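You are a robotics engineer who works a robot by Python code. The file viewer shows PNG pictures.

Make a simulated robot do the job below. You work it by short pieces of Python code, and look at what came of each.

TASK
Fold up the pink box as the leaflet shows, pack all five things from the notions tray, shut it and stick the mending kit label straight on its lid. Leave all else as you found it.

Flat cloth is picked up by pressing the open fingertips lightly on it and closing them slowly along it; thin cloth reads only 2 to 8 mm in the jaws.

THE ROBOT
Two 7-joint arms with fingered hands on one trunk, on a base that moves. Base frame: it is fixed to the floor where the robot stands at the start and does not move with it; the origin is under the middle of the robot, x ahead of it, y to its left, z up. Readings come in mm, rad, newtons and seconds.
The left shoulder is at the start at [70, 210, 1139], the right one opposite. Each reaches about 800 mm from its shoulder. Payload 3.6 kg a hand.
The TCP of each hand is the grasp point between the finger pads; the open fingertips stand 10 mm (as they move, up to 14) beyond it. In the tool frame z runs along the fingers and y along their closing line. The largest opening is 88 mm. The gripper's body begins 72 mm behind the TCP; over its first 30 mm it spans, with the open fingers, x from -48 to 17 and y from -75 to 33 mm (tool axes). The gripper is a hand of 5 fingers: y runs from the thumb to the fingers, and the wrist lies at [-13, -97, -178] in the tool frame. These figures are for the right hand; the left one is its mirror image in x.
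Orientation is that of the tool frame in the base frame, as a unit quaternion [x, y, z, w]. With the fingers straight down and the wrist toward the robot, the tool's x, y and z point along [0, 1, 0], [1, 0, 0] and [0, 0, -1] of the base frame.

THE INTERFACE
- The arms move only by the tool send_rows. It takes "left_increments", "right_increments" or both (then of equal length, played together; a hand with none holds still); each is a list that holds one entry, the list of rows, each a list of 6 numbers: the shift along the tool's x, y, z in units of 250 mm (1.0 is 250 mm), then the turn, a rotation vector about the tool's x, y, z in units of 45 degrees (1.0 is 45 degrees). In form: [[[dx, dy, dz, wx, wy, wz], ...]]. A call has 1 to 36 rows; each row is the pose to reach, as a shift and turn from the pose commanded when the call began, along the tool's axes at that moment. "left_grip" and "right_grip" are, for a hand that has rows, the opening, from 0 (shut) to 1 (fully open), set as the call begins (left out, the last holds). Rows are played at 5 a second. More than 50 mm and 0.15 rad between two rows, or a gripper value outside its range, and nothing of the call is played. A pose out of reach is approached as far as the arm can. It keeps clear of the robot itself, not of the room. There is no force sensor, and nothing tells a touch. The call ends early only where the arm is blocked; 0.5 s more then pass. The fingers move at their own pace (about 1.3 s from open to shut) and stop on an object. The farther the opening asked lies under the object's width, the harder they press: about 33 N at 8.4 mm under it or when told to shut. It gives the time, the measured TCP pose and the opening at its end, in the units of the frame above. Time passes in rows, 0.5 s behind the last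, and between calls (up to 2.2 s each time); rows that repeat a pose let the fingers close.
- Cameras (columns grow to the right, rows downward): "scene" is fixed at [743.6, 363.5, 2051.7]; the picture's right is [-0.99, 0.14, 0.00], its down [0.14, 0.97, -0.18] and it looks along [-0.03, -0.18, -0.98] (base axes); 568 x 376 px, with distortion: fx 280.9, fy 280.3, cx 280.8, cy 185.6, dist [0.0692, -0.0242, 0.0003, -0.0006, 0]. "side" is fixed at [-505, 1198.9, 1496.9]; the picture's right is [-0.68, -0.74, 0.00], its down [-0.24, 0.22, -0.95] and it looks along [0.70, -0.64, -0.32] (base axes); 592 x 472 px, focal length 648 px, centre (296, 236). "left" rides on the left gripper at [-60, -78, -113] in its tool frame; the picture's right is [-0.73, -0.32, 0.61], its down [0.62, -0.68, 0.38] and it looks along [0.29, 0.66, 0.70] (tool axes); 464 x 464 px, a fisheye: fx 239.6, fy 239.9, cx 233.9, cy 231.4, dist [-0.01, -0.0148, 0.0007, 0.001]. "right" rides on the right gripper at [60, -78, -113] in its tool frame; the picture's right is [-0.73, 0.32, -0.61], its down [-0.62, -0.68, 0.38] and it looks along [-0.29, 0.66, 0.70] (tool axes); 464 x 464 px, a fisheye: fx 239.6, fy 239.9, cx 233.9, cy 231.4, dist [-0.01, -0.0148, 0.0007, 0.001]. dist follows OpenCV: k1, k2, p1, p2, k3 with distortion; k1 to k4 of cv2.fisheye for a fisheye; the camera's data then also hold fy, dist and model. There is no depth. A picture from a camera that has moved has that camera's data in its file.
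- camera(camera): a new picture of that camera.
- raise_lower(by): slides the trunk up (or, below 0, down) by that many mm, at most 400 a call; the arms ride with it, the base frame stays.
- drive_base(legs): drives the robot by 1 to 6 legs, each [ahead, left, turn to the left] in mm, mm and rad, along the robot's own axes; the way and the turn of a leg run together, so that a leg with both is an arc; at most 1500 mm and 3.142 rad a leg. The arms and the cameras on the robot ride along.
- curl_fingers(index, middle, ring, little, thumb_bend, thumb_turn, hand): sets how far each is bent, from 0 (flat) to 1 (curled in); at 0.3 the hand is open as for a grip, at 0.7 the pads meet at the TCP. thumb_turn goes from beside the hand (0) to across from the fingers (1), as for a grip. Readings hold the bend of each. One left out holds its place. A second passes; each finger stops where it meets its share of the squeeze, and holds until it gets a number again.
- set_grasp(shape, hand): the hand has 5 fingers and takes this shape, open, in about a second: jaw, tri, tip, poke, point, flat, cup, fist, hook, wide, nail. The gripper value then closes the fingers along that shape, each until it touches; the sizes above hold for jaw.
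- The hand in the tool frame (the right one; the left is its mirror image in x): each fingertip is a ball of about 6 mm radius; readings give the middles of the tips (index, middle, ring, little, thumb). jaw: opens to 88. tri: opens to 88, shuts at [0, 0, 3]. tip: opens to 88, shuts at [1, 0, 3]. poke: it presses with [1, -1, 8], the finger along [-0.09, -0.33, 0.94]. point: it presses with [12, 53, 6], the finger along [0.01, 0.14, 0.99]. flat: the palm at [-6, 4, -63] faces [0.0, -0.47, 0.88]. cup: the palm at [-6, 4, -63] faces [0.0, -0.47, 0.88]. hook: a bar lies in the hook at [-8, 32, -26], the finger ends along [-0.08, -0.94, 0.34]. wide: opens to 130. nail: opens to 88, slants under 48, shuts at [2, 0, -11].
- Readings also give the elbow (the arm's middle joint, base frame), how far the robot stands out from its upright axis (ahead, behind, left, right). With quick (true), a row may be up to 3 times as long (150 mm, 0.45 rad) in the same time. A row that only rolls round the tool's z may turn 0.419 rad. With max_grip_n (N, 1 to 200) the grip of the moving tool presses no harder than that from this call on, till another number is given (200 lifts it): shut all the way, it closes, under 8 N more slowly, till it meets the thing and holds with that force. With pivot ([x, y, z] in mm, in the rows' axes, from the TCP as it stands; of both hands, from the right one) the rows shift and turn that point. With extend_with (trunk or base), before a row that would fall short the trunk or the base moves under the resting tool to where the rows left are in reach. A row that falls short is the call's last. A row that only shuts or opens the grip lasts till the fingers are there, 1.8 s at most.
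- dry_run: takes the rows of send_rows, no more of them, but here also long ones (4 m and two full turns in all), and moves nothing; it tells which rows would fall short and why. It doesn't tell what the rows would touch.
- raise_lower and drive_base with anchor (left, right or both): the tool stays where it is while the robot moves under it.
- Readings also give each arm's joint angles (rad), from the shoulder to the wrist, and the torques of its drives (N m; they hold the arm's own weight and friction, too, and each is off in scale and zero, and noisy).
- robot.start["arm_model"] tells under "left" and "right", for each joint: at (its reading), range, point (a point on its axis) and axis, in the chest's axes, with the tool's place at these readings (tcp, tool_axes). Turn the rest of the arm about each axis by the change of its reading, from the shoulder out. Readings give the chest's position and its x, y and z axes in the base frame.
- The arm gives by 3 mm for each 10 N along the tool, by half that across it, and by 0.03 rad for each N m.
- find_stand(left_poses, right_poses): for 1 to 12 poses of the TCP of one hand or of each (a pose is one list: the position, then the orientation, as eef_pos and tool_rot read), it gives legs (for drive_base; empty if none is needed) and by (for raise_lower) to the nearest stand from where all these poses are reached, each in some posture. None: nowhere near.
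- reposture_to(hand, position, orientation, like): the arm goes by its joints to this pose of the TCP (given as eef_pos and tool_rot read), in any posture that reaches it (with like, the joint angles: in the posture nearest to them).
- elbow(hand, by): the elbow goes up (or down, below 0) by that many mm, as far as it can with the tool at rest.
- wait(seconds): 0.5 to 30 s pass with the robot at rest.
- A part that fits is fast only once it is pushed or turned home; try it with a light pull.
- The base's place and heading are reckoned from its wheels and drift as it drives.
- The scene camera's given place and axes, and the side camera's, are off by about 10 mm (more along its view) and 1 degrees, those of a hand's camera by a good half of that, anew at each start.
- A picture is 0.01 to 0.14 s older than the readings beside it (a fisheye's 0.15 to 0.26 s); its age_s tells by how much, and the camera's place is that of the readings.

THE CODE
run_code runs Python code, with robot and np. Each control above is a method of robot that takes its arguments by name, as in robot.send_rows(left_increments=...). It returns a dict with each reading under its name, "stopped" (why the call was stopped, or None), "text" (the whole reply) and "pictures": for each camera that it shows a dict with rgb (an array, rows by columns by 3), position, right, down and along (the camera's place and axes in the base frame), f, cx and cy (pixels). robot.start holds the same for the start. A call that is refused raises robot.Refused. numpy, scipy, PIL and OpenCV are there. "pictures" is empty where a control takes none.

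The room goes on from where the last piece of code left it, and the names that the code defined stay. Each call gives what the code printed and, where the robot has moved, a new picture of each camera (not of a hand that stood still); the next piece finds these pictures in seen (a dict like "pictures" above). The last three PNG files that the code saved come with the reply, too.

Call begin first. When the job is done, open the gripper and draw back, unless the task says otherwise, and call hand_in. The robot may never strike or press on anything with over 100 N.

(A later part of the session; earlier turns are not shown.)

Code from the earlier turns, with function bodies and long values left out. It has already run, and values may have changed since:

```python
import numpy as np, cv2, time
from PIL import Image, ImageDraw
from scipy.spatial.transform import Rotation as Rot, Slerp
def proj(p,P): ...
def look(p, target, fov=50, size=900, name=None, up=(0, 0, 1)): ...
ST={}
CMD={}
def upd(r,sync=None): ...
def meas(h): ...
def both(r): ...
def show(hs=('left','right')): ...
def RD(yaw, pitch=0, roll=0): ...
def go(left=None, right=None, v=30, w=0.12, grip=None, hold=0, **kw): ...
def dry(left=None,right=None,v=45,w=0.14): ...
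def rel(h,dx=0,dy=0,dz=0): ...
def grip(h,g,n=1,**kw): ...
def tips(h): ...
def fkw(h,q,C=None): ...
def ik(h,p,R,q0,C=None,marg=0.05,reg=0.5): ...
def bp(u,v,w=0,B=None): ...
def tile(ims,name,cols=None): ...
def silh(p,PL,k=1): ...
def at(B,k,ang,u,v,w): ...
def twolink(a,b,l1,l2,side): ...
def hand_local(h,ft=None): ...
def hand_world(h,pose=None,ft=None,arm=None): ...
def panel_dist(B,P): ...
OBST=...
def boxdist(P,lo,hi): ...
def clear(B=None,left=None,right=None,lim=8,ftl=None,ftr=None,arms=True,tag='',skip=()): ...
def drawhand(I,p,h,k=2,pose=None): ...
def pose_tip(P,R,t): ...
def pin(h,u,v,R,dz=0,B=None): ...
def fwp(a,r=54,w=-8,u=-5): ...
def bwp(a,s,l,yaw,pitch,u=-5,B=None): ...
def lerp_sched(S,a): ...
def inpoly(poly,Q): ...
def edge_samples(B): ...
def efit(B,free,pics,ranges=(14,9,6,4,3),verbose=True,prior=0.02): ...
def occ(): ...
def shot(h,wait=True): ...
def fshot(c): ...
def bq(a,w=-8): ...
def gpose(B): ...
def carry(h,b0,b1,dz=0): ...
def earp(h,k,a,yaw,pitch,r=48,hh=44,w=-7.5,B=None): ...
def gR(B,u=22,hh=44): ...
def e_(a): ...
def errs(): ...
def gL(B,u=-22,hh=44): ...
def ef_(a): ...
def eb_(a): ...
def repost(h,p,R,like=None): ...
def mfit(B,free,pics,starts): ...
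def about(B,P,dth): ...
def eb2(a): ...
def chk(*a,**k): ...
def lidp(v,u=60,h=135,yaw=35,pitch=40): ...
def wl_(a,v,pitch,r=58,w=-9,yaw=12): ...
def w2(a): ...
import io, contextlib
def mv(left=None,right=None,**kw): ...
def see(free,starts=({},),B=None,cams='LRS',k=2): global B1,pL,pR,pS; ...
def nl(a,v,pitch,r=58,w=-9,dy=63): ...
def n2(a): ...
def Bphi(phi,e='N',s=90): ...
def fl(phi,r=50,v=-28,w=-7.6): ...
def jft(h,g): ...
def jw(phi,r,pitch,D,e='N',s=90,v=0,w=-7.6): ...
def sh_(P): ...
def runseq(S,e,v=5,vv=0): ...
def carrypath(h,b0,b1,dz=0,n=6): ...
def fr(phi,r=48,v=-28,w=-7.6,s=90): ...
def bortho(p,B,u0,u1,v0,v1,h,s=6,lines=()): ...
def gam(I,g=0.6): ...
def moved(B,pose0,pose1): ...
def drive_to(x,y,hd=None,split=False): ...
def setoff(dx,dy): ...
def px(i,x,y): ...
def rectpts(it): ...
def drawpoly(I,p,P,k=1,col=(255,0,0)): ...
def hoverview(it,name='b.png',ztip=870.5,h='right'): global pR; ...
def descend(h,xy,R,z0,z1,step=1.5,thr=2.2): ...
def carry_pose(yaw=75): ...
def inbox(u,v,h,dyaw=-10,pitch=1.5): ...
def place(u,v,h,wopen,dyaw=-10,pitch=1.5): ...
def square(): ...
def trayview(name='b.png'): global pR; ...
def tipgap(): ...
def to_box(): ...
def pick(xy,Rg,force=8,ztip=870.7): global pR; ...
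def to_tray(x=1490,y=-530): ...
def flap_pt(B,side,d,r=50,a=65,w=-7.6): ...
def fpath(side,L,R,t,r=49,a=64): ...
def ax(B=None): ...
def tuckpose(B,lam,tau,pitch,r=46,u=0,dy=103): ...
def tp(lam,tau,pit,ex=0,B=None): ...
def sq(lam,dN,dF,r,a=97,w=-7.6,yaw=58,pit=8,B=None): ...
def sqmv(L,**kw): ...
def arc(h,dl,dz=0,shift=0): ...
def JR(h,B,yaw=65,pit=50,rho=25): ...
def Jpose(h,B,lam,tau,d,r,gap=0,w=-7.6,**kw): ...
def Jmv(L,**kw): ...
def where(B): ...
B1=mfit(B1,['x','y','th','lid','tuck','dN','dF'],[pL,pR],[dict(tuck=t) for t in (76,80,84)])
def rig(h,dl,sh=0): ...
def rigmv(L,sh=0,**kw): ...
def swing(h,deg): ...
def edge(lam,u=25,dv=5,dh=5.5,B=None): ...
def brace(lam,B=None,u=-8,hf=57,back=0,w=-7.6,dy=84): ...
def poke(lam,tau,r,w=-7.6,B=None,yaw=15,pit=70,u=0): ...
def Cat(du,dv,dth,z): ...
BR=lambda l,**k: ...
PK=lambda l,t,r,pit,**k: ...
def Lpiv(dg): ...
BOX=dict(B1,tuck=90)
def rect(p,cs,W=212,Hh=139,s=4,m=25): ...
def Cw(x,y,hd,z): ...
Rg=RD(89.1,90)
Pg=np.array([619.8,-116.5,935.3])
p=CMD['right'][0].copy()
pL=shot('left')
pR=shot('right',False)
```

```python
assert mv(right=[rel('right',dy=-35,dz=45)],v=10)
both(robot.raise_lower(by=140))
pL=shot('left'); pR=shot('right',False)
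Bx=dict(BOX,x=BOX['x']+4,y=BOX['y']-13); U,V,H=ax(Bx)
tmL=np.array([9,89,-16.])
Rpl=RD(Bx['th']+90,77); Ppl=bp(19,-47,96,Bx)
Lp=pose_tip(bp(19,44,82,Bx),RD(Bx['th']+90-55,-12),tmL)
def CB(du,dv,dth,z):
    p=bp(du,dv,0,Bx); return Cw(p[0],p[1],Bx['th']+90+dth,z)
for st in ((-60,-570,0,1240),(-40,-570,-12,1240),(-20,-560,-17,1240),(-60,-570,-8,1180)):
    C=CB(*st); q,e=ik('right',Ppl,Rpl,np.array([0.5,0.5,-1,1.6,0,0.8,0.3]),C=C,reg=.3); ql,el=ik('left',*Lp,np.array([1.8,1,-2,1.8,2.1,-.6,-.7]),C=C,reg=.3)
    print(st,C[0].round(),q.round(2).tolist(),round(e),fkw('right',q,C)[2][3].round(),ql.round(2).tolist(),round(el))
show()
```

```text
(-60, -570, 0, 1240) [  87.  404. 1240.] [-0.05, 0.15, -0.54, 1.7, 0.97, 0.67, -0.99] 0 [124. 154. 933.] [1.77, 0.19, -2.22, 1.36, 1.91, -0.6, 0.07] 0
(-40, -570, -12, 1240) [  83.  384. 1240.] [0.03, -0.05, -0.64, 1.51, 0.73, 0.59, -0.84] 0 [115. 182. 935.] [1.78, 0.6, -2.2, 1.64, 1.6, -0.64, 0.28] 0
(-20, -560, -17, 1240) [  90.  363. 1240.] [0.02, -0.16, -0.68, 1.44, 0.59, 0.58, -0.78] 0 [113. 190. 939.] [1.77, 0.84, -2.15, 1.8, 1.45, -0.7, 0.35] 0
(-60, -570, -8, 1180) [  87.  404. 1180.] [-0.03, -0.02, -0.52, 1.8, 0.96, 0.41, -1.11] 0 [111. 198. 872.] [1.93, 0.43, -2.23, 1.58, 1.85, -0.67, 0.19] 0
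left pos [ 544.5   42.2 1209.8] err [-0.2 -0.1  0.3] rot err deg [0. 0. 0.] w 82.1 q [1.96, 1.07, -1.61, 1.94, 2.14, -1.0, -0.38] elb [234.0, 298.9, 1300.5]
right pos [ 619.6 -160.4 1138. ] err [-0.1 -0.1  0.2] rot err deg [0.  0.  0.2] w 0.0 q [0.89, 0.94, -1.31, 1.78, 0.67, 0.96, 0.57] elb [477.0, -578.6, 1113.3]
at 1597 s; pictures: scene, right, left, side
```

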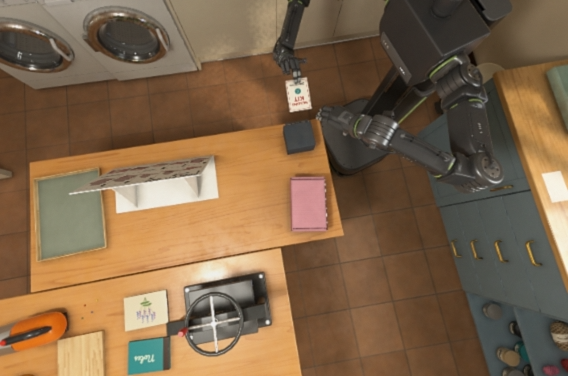

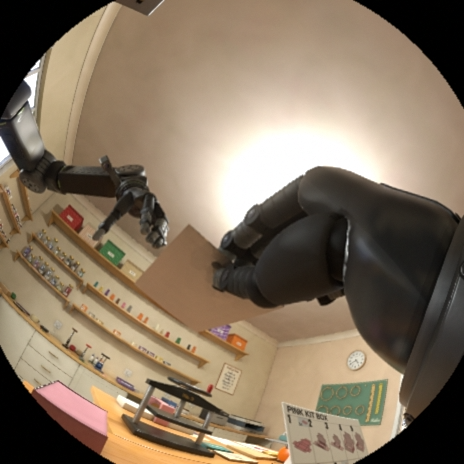

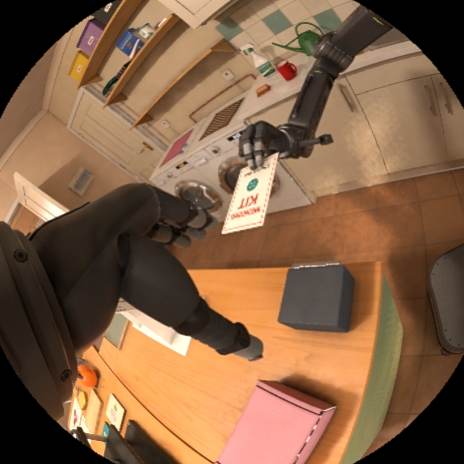

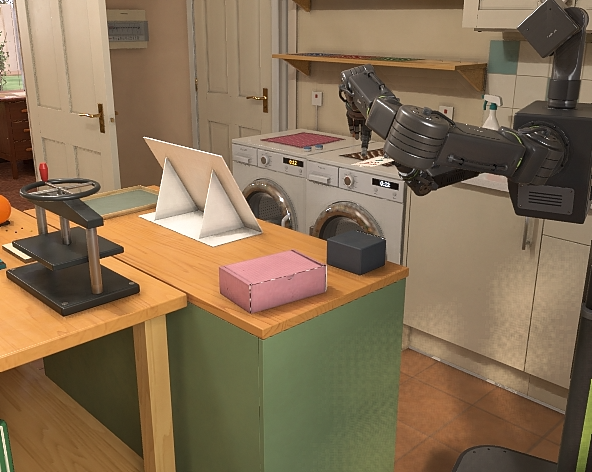

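```python
X,Y,Hd=ST['robot x, y, heading']; A=np.array([np.cos(Hd),np.sin(Hd),0]); Lf=np.array([-np.sin(Hd),np.cos(Hd),0]); O=np.array([X,Y,0])
wl=[(O+A*500+Lf*260+[0,0,1190],RD(np.degrees(Hd)-50,5))]
wr=[(O+A*565-Lf*130+[0,0,1125],RD(np.degrees(Hd)+8,85))]
assert mv(left=wl,v=30)
assert mv(right=wr,v=15,w=0.07)
show()
both(robot.drive_base(legs=[[0,0,float(np.radians(-9.4-6)-Hd)]]))
tgt=bp(-50,-572,0,Bx); drive_to(tgt[0],tgt[1])
show()
upd(robot.set_grasp(shape='flat',hand='left'))
```

```text
left pos [ 550.1  167.1 1189.2] err [ 0.8 -1.2 -0.8] rot err deg [-0.1  0.1 -0.2] w 82.1 q [1.98, 1.23, -1.68, 1.83, 1.98, -1.1, -0.29] elb [188.1, 308.8, 1281.5]
right pos [ 713.3 -189.5 1125.1] err [-0.5  1.8  0.1] rot err deg [-0.2  0.2  0.3] w 0.0 q [0.37, 0.66, -0.76, 2.02, 1.73, 0.76, -1.27] elb [410.4, -534.3, 1003.2]
t 1608.3 base [85.5, 399.5, -0.254] chest [83.5, 393.8, 1235.2] out [578.0, 267.0, 555.0, 458.0] trunk [-771.0, 169.0]
left pos [ 631.1  516.4 1189.6] err [0. 0. 0.] rot err deg [0. 0. 0.] w 82.1 q [1.98, 1.23, -1.68, 1.83, 1.98, -1.1, -0.29] elb [389.8, 821.6, 1283.7]
right pos [ 595.4  124.5 1124.6] err [0. 0. 0.] rot err deg [0. 0. 0.] w 0.0 q [0.37, 0.66, -0.76, 2.02, 1.73, 0.76, -1.27] elb [162.1, -18.1, 1003.7]
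at 1609 s; pictures: scene, right, left, side
```

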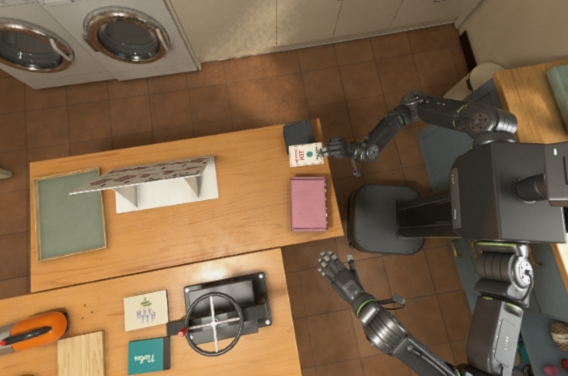

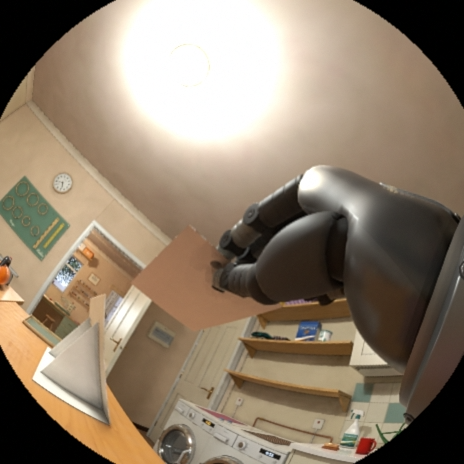

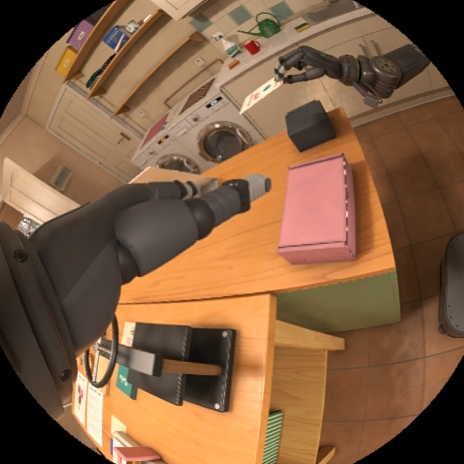

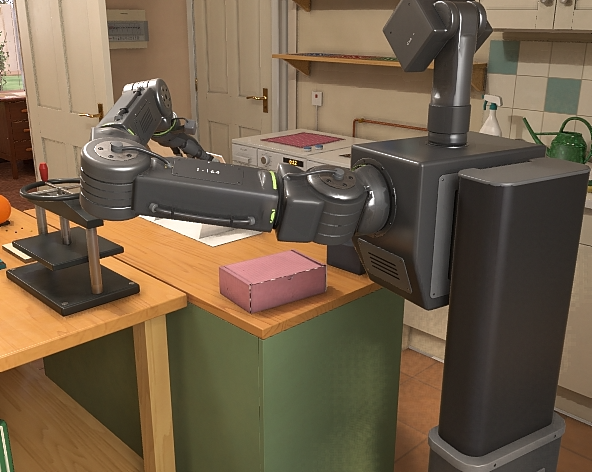

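```python
import inspect
print(BOX); print(Bx)
r=robot.wait(seconds=0.5); both(r); show()
```

```text
{'x': 635.2, 'y': 264.5, 'th': -99.4, 'z': 863, 'fw': 91, 'bw': 91, 'lid': 90.2, 'tuck': 90, 'sN': 90, 'rx': 0, 'efN': 90, 'ebN': 90, 'score': 564.0, 'ebF': 90, 'efF': 90, 'sF': 90, 'iF': 90, 'dN': 90, 'dF': 90, 'pN': 90, 'iN': 90, 'pF': 90, 'ry': 0}
{'x': 639.2, 'y': 251.5, 'th': -99.4, 'z': 863, 'fw': 91, 'bw': 91, 'lid': 90.2, 'tuck': 90, 'sN': 90, 'rx': 0, 'efN': 90, 'ebN': 90, 'score': 564.0, 'ebF': 90, 'efF': 90, 'sF': 90, 'iF': 90, 'dN': 90, 'dF': 90, 'pN': 90, 'iN': 90, 'pF': 90, 'ry': 0}
left pos [ 631.6  516.9 1190.3] err [0. 0. 0.] rot err deg [0. 0. 0.] w 0.0 q [1.98, 1.23, -1.68, 1.83, 1.98, -1.1, -0.29] elb [389.8, 821.6, 1283.7]
right pos [ 595.5  126.1 1125.8] err [0. 0. 0.] rot err deg [0. 0. 0.] w 0.0 q [0.37, 0.66, -0.76, 2.02, 1.73, 0.76, -1.27] elb [162.1, -18.1, 1003.7]
at 1610 s; pictures: scene, side
```

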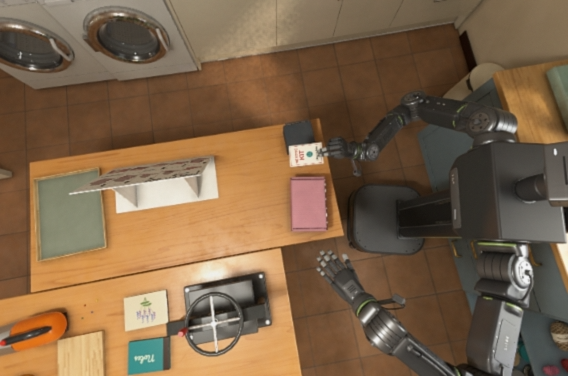

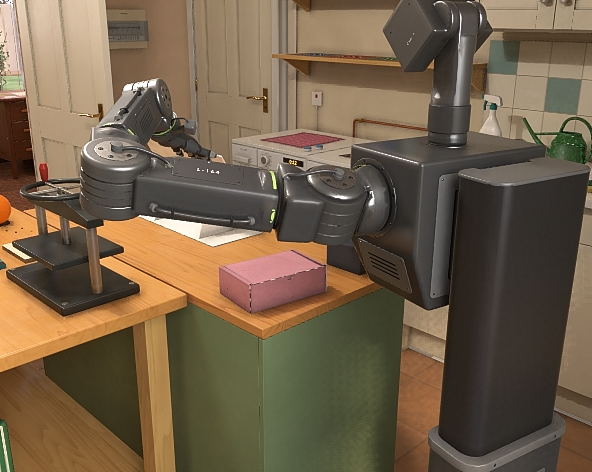

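```python
see(['x','y','th'],[{},{'x':635,'y':264},{'x':645,'y':245},{'x':630,'y':250},{'x':645,'y':260}],B=Bx,cams='L')
Image.fromarray(pL['rgb']).resize((928,928),Image.LANCZOS).save('b.png')
Image.fromarray(pR['rgb']).resize((928,928),Image.LANCZOS).save('c.png')
print(pL['position'],pR['position'])
import os; print(os.listdir('.'))
```

```text
{'x': 645.9, 'y': 269.3, 'th': -100.5} 311.0
[ 532.8  569.2 1297.6] [ 489.4  189.9 1062.6]
['now.json', '.link', 'lib3.py', '.new', 'a.png', 'lib4.py', '.mark', 'lib8.py', 'c.png', '.shown', 'he.pkl', 'lib6.py', 'lib.py', 'lib2.py', 'printed.txt', 'lib5.py', 'lib7.py', 'pics', 'b.png']
at 1610 s; pictures: scene, side, a.png, b.png, c.png
```

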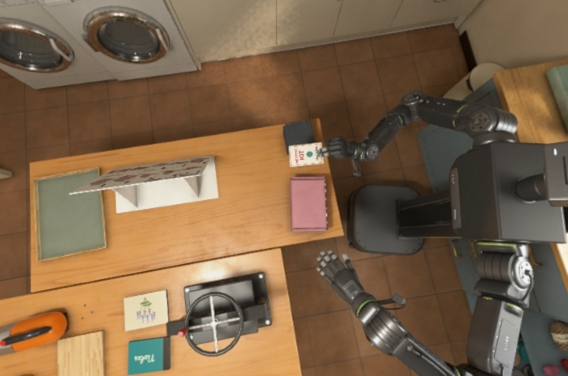

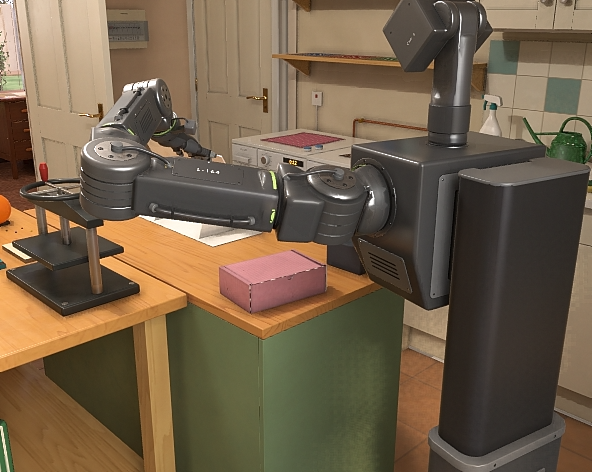

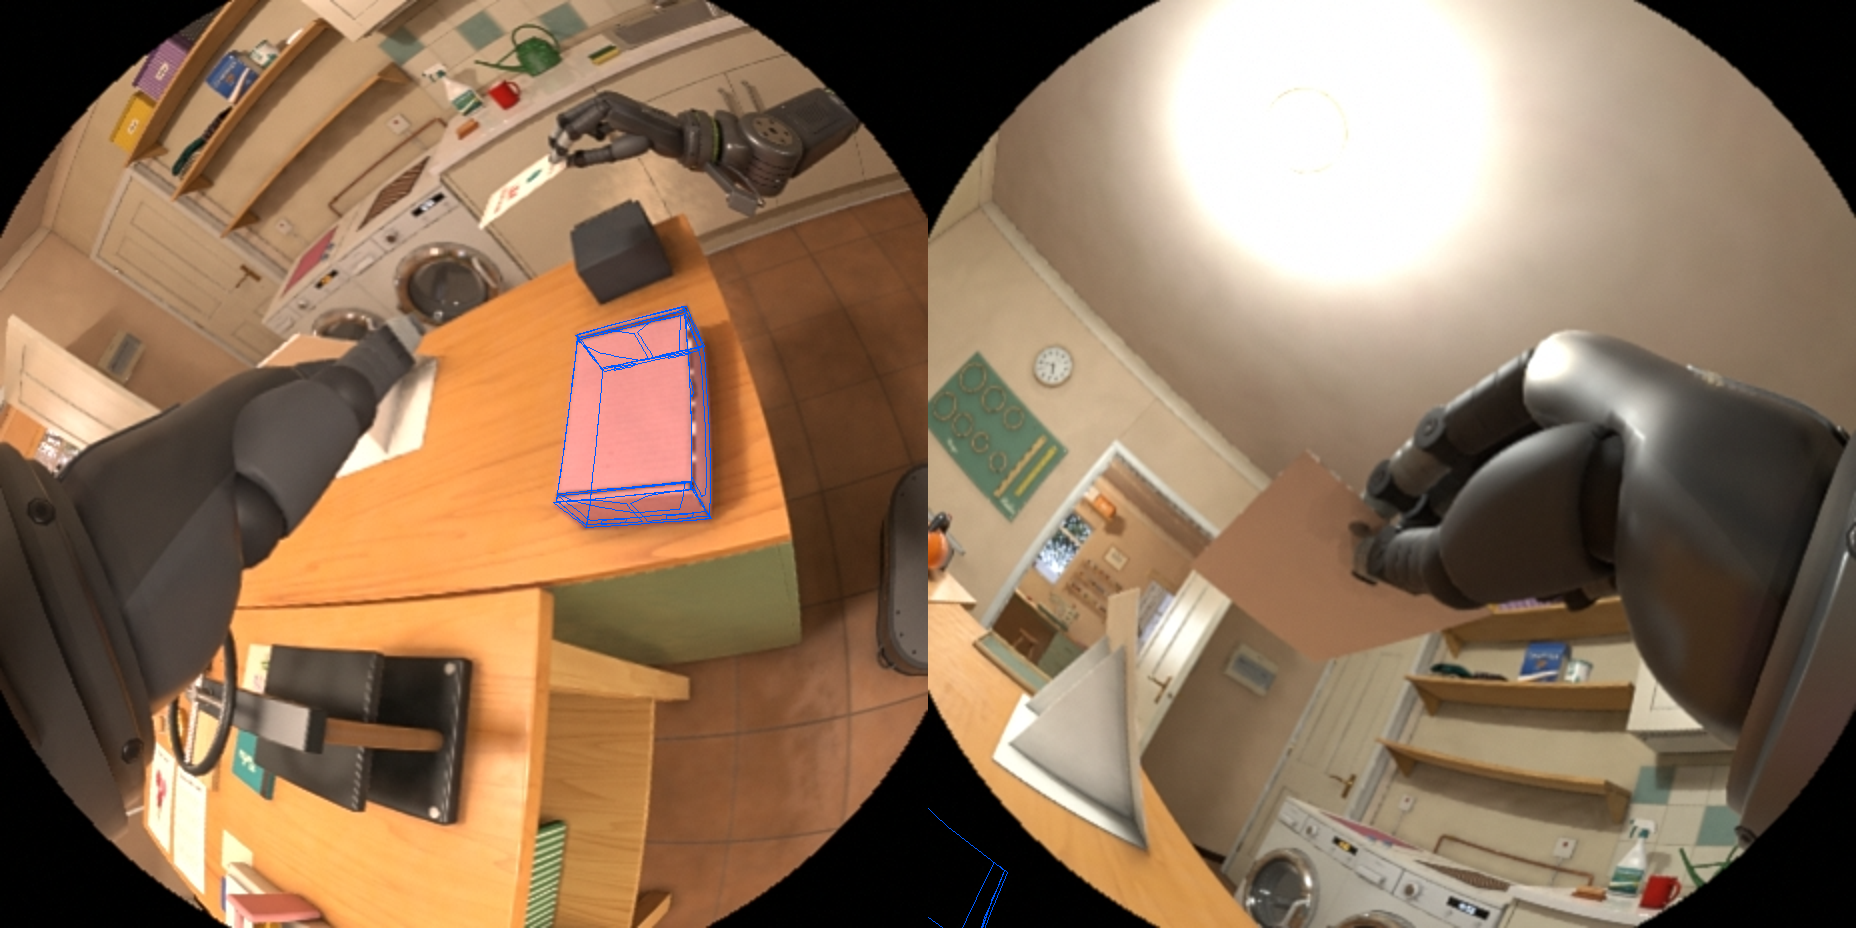

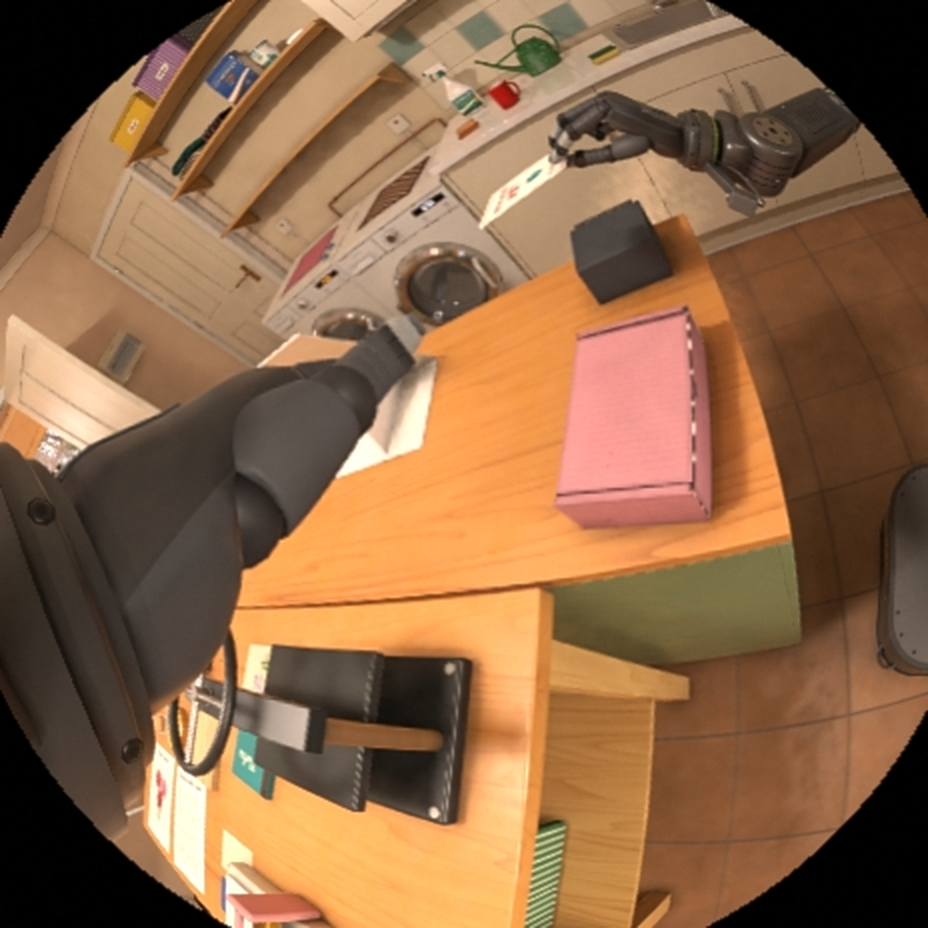

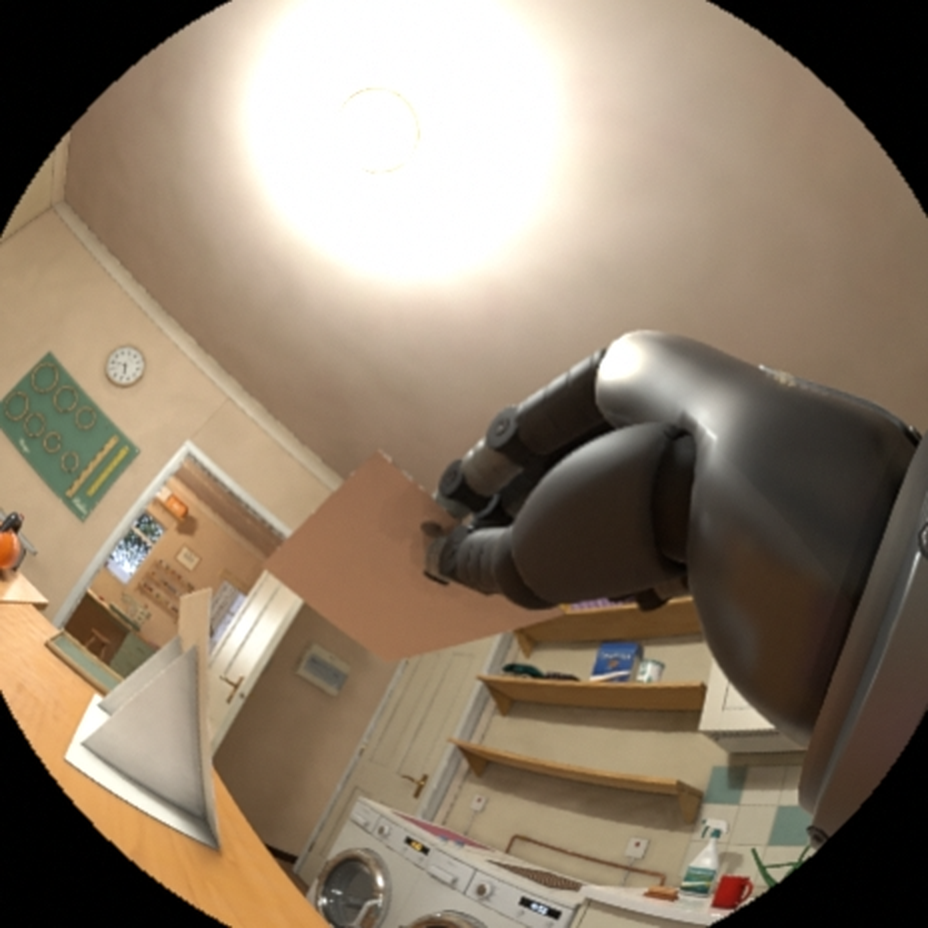

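```python
BOX=dict(B1)
def zoom(p,x0,y0,x1,y1,k):
    I=Image.fromarray(p['rgb']).crop((x0,y0,x1,y1)).resize(((x1-x0)*k,(y1-y0)*k),Image.BICUBIC)
    D=ImageDraw.Draw(I,'RGBA')
    for x in range((x0//10+1)*10,x1,10): D.line([((x-x0+.5)*k,0),((x-x0+.5)*k,10)],fill=(0,0,255,255)); D.text(((x-x0+.5)*k+2,10),str(x),fill=(0,0,255,255))
    for y in range((y0//10+1)*10,y1,10): D.line([(0,(y-y0+.5)*k),(10,(y-y0+.5)*k)],fill=(0,0,255,255)); D.text((12,(y-y0+.5)*k-5),str(y),fill=(0,0,255,255))
    return I
zoom(pR,120,210,300,345,6).save('a.png')
zoom(pL,230,50,320,125,10).save('b.png')
robot.wait(seconds=0.5)
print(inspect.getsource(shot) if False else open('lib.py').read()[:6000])
```

```text
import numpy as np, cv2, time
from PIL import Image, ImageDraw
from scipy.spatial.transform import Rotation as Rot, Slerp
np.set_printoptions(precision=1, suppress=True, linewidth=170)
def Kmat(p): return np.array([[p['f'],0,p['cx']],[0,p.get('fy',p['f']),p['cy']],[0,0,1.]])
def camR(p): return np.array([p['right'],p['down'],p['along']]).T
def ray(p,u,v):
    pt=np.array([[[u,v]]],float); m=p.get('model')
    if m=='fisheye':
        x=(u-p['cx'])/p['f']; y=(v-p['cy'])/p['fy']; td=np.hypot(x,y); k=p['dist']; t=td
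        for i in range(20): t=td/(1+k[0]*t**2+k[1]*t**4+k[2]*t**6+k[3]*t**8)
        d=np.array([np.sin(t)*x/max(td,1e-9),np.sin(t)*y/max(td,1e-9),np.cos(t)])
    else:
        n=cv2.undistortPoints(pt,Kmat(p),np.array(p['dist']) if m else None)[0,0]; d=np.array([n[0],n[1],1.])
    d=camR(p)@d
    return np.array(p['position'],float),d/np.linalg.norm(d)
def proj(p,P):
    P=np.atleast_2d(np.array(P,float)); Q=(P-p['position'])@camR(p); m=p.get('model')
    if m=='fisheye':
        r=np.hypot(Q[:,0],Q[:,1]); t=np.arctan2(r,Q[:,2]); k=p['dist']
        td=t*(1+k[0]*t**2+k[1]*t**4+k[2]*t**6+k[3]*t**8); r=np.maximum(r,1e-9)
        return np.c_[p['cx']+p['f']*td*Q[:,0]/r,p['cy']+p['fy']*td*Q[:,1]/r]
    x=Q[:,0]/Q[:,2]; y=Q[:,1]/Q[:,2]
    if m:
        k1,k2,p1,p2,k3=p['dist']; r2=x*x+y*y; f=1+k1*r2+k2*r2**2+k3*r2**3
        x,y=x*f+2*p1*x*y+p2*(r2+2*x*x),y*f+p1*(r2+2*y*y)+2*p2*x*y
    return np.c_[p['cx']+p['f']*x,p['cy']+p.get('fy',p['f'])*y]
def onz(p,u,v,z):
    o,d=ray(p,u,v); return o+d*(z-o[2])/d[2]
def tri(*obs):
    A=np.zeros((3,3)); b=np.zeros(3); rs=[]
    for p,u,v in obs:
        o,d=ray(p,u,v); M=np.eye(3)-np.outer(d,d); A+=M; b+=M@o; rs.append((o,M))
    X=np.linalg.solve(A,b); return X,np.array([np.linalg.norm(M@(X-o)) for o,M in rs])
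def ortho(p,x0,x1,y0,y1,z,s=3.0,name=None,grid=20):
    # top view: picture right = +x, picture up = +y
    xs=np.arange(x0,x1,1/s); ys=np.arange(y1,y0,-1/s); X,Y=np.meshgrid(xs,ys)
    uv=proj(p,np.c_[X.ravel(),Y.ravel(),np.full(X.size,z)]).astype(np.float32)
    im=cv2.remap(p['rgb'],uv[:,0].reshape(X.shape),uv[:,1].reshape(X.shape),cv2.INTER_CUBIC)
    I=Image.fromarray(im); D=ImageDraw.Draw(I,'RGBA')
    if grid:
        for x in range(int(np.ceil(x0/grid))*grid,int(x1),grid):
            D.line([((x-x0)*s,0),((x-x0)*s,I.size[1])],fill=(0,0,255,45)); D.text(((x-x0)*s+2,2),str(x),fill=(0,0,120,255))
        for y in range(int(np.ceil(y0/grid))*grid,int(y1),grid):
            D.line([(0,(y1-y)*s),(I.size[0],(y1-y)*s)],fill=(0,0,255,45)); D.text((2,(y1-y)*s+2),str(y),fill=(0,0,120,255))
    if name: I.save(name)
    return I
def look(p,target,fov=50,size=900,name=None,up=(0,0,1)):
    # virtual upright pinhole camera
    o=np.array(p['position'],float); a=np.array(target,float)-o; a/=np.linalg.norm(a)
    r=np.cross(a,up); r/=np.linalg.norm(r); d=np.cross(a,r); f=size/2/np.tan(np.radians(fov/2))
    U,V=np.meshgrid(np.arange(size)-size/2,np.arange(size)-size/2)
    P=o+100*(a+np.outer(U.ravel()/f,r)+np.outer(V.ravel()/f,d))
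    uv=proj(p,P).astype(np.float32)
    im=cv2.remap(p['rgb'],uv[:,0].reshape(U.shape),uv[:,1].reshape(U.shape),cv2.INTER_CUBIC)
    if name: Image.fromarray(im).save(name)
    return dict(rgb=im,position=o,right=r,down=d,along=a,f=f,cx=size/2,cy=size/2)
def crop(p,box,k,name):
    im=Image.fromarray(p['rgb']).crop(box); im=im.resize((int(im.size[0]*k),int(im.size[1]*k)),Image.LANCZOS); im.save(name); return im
at 1611 s; pictures: scene, side, a.png, b.png
```

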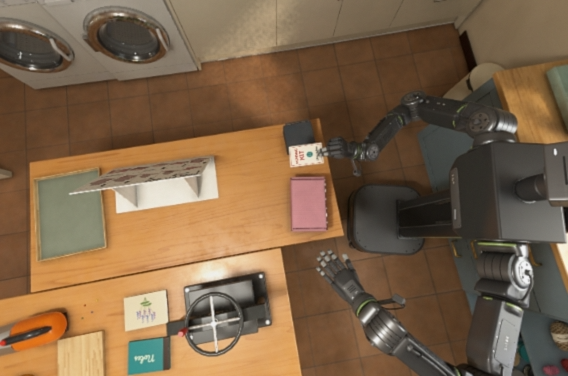

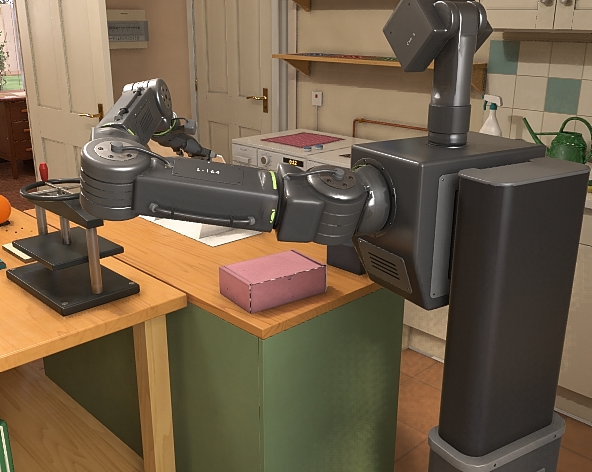

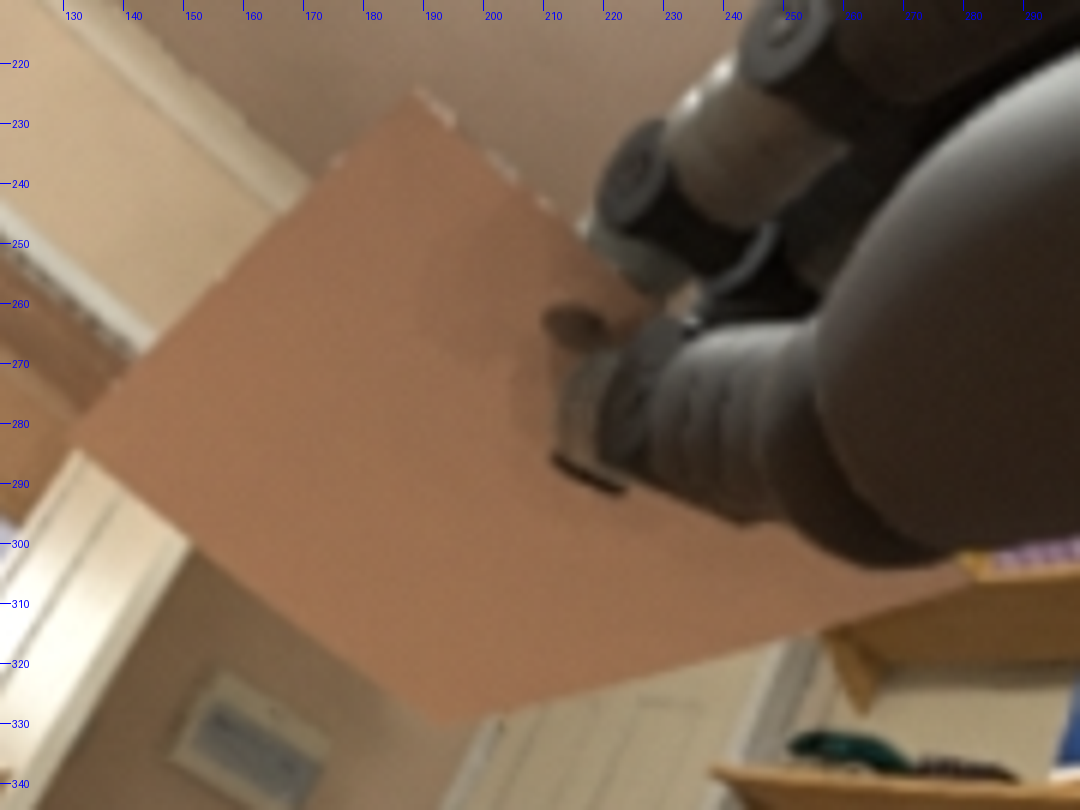

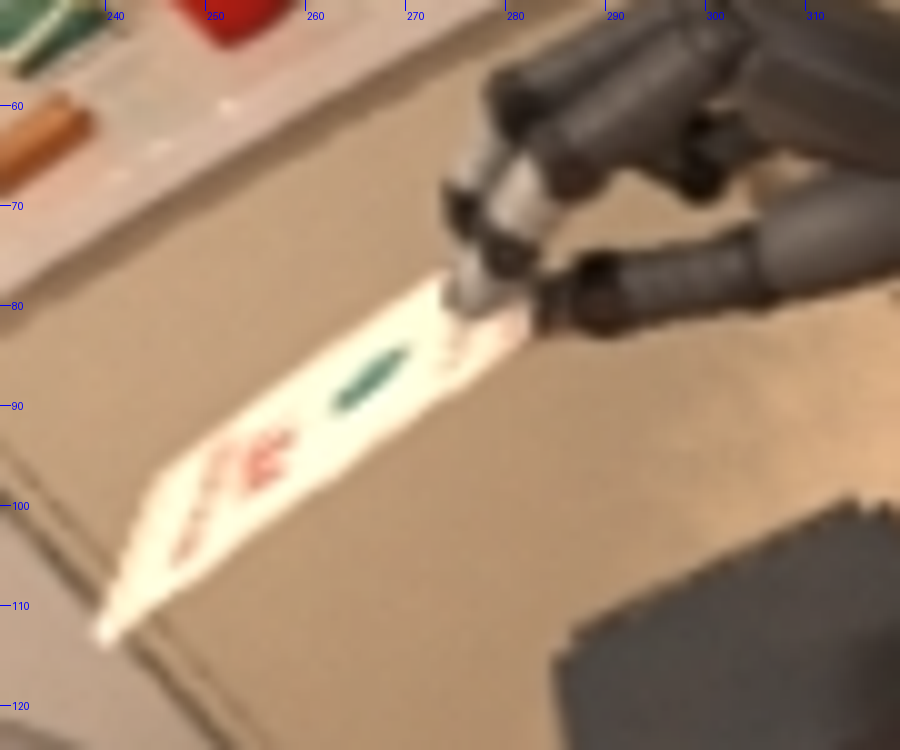

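```python
from scipy.optimize import least_squares
PR,RR=meas('right') if callable(meas) else (None,None)
print(PR,RR)
LW,LH=76.,114.
def labT(x):  # label frame in tool: origin centre; a (to label's left = tool x), n (up= tool y), b (far = tool z)
    return Rot.from_rotvec(np.radians(x[3:6])).as_matrix(), np.array(x[:3])
def labpts(x,P,R,pts):
    Rl,t=labT(x); q=np.array([[a,0,b] for a,b in pts],float)@Rl.T+t
    R=R.as_matrix() if hasattr(R,'as_matrix') else R
    return q@R.T+P
def res(x,w=None):
    W,H=(x[6],x[7]) if len(x)>6 else (LW,LH)
    C=labpts(x,PR,RR,[(W/2,-H/2),(W/2,H/2),(-W/2,H/2),(-W/2,-H/2)])
    r=[]
    r+=list((proj(pR,C[:3])-np.array([(189,224.7),(130.5,283),(193,330.5)])).ravel())
    def dline(p,A,B,uv):
        s=np.linspace(0,1,400)[:,None]; q=proj(p,A+(B-A)*s); d=np.linalg.norm(q-uv,axis=1); i=min(max(d.argmin(),1),398); t=q[i+1]-q[i-1]; t/=np.linalg.norm(t); e=np.array(uv)-q[i]; return t[0]*e[1]-t[1]*e[0]
    r+=[dline(pR,C[2],C[3],(278,306.5)),dline(pR,C[2],C[3],(250,315.5)),dline(pR,C[0],C[3],(217,249)),dline(pR,C[0],C[3],(229,259.5))]
    r+=list(0.6*(proj(pL,C[:3])-np.array([(283,82.7),(239,114),(245,97.3)])).ravel())
    r+=[0.6*dline(pL,C[2],C[3],(273.5,76.7))]
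    return np.array(r)
s=least_squares(res,[0,0,44,0,0,0]); print(s.x,np.round(s.fun,1)); XL=s.x
s2=least_squares(res,[0,0,44,0,0,0,76,114]); print(s2.x,np.round(s2.fun,1))
Rl,t=labT(XL); print('near centre',t+Rl@[0,0,-57],'far centre',t+Rl@[0,0,57]); print(tips('right'))
```

```text
[ 595.5  126.1 1125.8] Rotation.from_matrix(array([[ 0.1,  0.1,  1. ],
                            [ 1. , -0. , -0.1],
                            [ 0. ,  1. , -0.1]]))
[-4.2 -2.4 49.1  4.  -1.4  2.7] [-0.1 -0.2 -0.6  0.   0.4 -0.1 -0.4 -0.1 -0.   0.1 -0.6  0.  -0.4  0.1 -0.1 -0.4  0.7]
[ -3.5  -3.1  47.9   3.7  -1.7   3.1  74.4 113.9] [ 0.1 -0.2 -0.   0.2 -0.1 -0.2 -0.2  0.1 -0.1 -0.  -0.1  0.1 -0.1 -0.1  0.3 -0.4  0.2]
near centre [-2.9  1.6 -7.8] far centre [ -5.5  -6.4 105.9]
[[ 600.4  134.2 1131.5]
 [ 599.   119.1 1129.6]
 [ 538.5  111.4 1126.7]
 [ 533.2  101.1 1126.6]
 [ 598.3  125.8 1121.6]]
at 1611 s; pictures: none, as the robot has not moved
```

```python
def labpose(u,v,h,phi,dyaw=0,droll=0,B=None,X=None):
    X=XL if X is None else X
    U,V,H=ax(B or BOX); f=np.radians(phi)
    b=V*np.cos(f)-H*np.sin(f); n=H*np.cos(f)+V*np.sin(f); a=np.cross(n,b)
    Rw=Rot.from_rotvec(H*np.radians(dyaw)).as_matrix()@np.array([a,n,b]).T@Rot.from_rotvec([0,0,np.radians(droll)]).as_matrix()
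    Rl,t=labT(X); R=Rw@Rl.T
    return bp(u,v,h,B or BOX)-R@(t+Rl@[0,0,57]),Rot.from_matrix(R)
T0=labpose(19,57,72,15); print(T0[0],sh_(T0[0]),T0[1].as_matrix())
Ta=labpose(19,57,72+90,15); Tb=labpose(19,57,72+30,15)
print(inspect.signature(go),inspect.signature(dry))
d=dry(right=[Ta,Tb,T0])
print(clear(BOX,right=T0,lim=30))
print(OBST if 'OBST' in globals() else None)
```

```text
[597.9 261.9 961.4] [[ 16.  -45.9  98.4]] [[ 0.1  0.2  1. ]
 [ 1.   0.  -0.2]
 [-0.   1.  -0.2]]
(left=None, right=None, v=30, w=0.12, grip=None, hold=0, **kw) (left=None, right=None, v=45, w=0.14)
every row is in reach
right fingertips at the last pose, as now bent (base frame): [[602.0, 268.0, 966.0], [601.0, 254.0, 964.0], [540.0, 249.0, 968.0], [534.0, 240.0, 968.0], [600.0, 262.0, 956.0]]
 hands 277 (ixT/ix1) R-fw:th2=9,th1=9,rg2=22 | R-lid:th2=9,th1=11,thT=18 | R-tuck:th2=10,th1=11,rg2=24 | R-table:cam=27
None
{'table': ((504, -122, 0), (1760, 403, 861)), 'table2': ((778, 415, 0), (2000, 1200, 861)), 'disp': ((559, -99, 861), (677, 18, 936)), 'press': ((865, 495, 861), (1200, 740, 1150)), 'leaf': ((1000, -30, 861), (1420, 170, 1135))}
at 1611 s; pictures: scene, side
```

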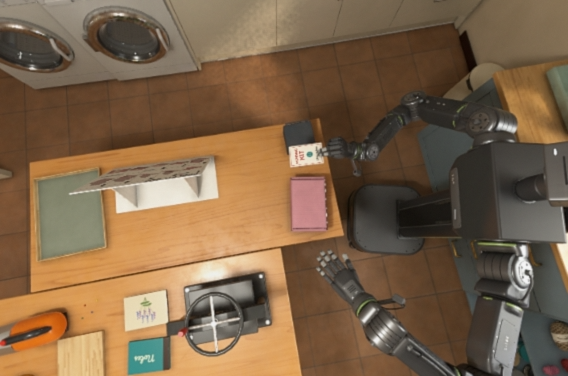

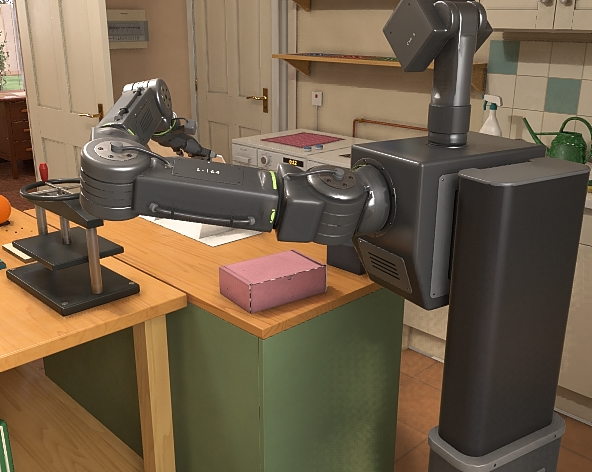

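```python
Ta=labpose(19,57,72+90,16); Tb=labpose(19,57,72+30,16)
assert mv(right=[Ta,Tb],v=14,w=0.06,hold=2)
th=BOX['th']
for dy,pit in [(-55,-12),(-70,-12),(-90,-12),(-55,0),(-55,-25)]:
    R=RD(th+90+dy,pit); W=pose_tip(bp(19,44,82,BOX),R,tmL); W2=pose_tip(bp(19,44,170,BOX),R,tmL)
    with contextlib.redirect_stdout(io.StringIO()): d=dry(left=[W2,W])
    print(dy,pit,d['text'][:60], 'cam',sh_(W[0]+W[1].apply([-60,-78,-113])))
    clear(BOX,left=W,right=labpose(19,57,72,16),lim=20)
show()
```

```text
-55 -12 every row is in reach
left fingertips at the last pose, as n cam [[-58.7 -94.6 211.6]]
 hands 16 (th2/ixT) L-bw:rgT=15,mdT=19 | L-lid:mdT=3,ixT=8,rgT=10 | R-fw:th2=9,th1=11 | R-lid:th2=10,th1=12 | R-tuck:th2=11,th1=12
-70 -12 every row is in reach
left fingertips at the last pose, as n cam [[-91.9 -69.8 211.6]]
 hands 23 (thT/ixT) L-bw:rgT=13,mdT=18 | L-lid:mdT=3,ixT=8,rgT=10 | R-fw:th2=9,th1=11 | R-lid:th2=10,th1=12 | R-tuck:th2=11,th1=12
-90 -12 every row is in reach
left fingertips at the last pose, as n cam [[-124.2  -25.   211.6]]
 hands 39 (thT/ixT) L-bw:rgT=12,mdT=18,rg3=20 | L-lid:mdT=3,ixT=8,rgT=10 | R-fw:th2=9,th1=11 | R-lid:th2=10,th1=12 | R-tuck:th2=11,th1=12
-55 0 every row is in reach
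left fingertips at the last pose, as n cam [[ -78.2 -108.3  179. ]]
 hands 13 (th2/ixT) L-bw:rgT=14,mdT=18,ltT=20 | L-lid:mdT=3,ixT=6,rgT=9 | R-fw:th2=9,th1=11 | R-lid:th2=10,th1=12 | R-tuck:th2=11,th1=12
-55 -25 every row is in reach
left fingertips at the last pose, as n cam [[-31.8 -75.8 240.5]]
 hands 22 (th2/ix3) L-bw:rgT=15,mdT=19 | L-lid:mdT=3,ixT=10,rgT=11 | R-fw:th2=9,th1=11 | R-lid:th2=10,th1=12 | R-tuck:th2=11,th1=12
left pos [ 631.7  517.3 1190.3] err [0.1 0.4 0. ] rot err deg [0. 0. 0.] w 0.0 q [1.98, 1.23, -1.68, 1.83, 1.98, -1.1, -0.29] elb [389.8, 821.6, 1283.7]
right pos [597.3 262.1 992.3] err [-1.   0.3 -0.8] rot err deg [ 0.  -0.2  0.3] w 0.0 q [0.31, 0.3, -1.03, 1.69, 1.46, 0.94, -1.31] elb [182.9, 83.9, 951.3]
at 1614 s; pictures: scene, right, side
```

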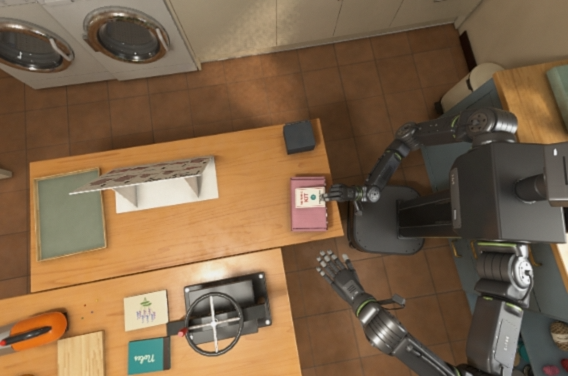

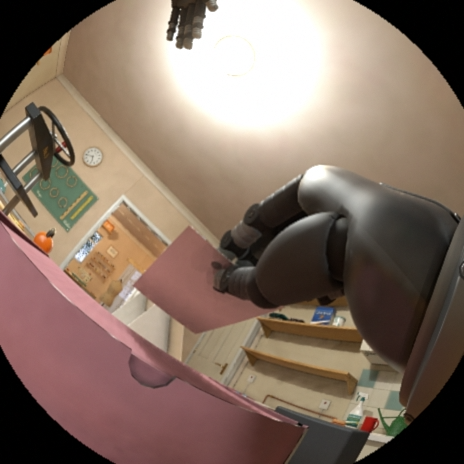

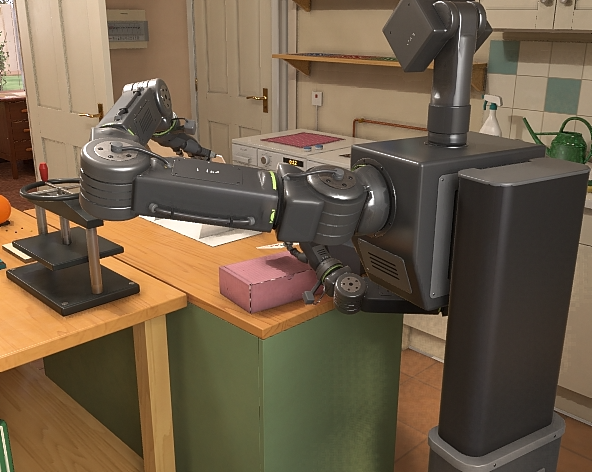

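```python
Rpin=RD(th+90-88,-25)
W=pose_tip(bp(19,44,82,BOX),Rpin,tmL); W2=pose_tip(bp(10,50,165,BOX),Rpin,tmL); W3=pose_tip(bp(-40,50,230,BOX),Rpin,tmL)
clear(BOX,left=W,right=labpose(19,57,72,16),lim=20)
clear(BOX,left=W2,right=Tb,lim=40)
d=dry(left=[W3,W2,W])
assert mv(left=[W3,W2],v=20,w=0.08,hold=2)
see(['x','y','th'],[{},{'x':BOX['x']+4},{'x':BOX['x']-4},{'y':BOX['y']+4},{'y':BOX['y']-4}],B=BOX,cams='L')
B_L=dict(B1)
B_LR=mfit(BOX,['x','y','th'],[pL,pR],[{},{'x':BOX['x']+4},{'x':BOX['x']-4},{'y':BOX['y']+4},{'y':BOX['y']-4}])
bortho(pL,B_L,-125,125,-90,90,72,5).save('b.png')
show()
```

```text
hands 36 (thT/ixT) L-bw:rgT=13,mdT=18 | L-lid:mdT=3,ixT=10,rgT=11 | R-fw:th2=9,th1=11 | R-lid:th2=10,th1=12 | R-tuck:th2=11,th1=12
 hands 67 (thT/ix2) R-fw:th1=39,th2=39 | R-lid:th2=40
every row is in reach
left fingertips at the last pose, as now bent (base frame): [[669.0, 254.0, 950.0], [686.0, 244.0, 943.0], [704.0, 244.0, 951.0], [724.0, 253.0, 968.0], [647.0, 276.0, 984.0]]
{'x': 646.8, 'y': 270.5, 'th': -100.6} 237.0
{'x': 646.2, 'y': 270.5, 'th': -100.8} 390.0
left pos [ 695.9  337.8 1051.2] err [-1.4 -0.3  0.1] rot err deg [-0.1 -0.1 -0.1] w 0.0 q [1.83, 0.24, -2.08, 0.97, 2.2, -1.23, -0.89] elb [505.0, 550.9, 1299.4]
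right pos [597.9 261.8 993.5] err [-0.4 -0.   0.4] rot err deg [-0.1 -0.1  0. ] w 0.0 q [0.32, 0.3, -1.04, 1.7, 1.47, 0.95, -1.31] elb [185.3, 76.8, 954.5]
at 1618 s; pictures: scene, left, side, a.png, b.png
```

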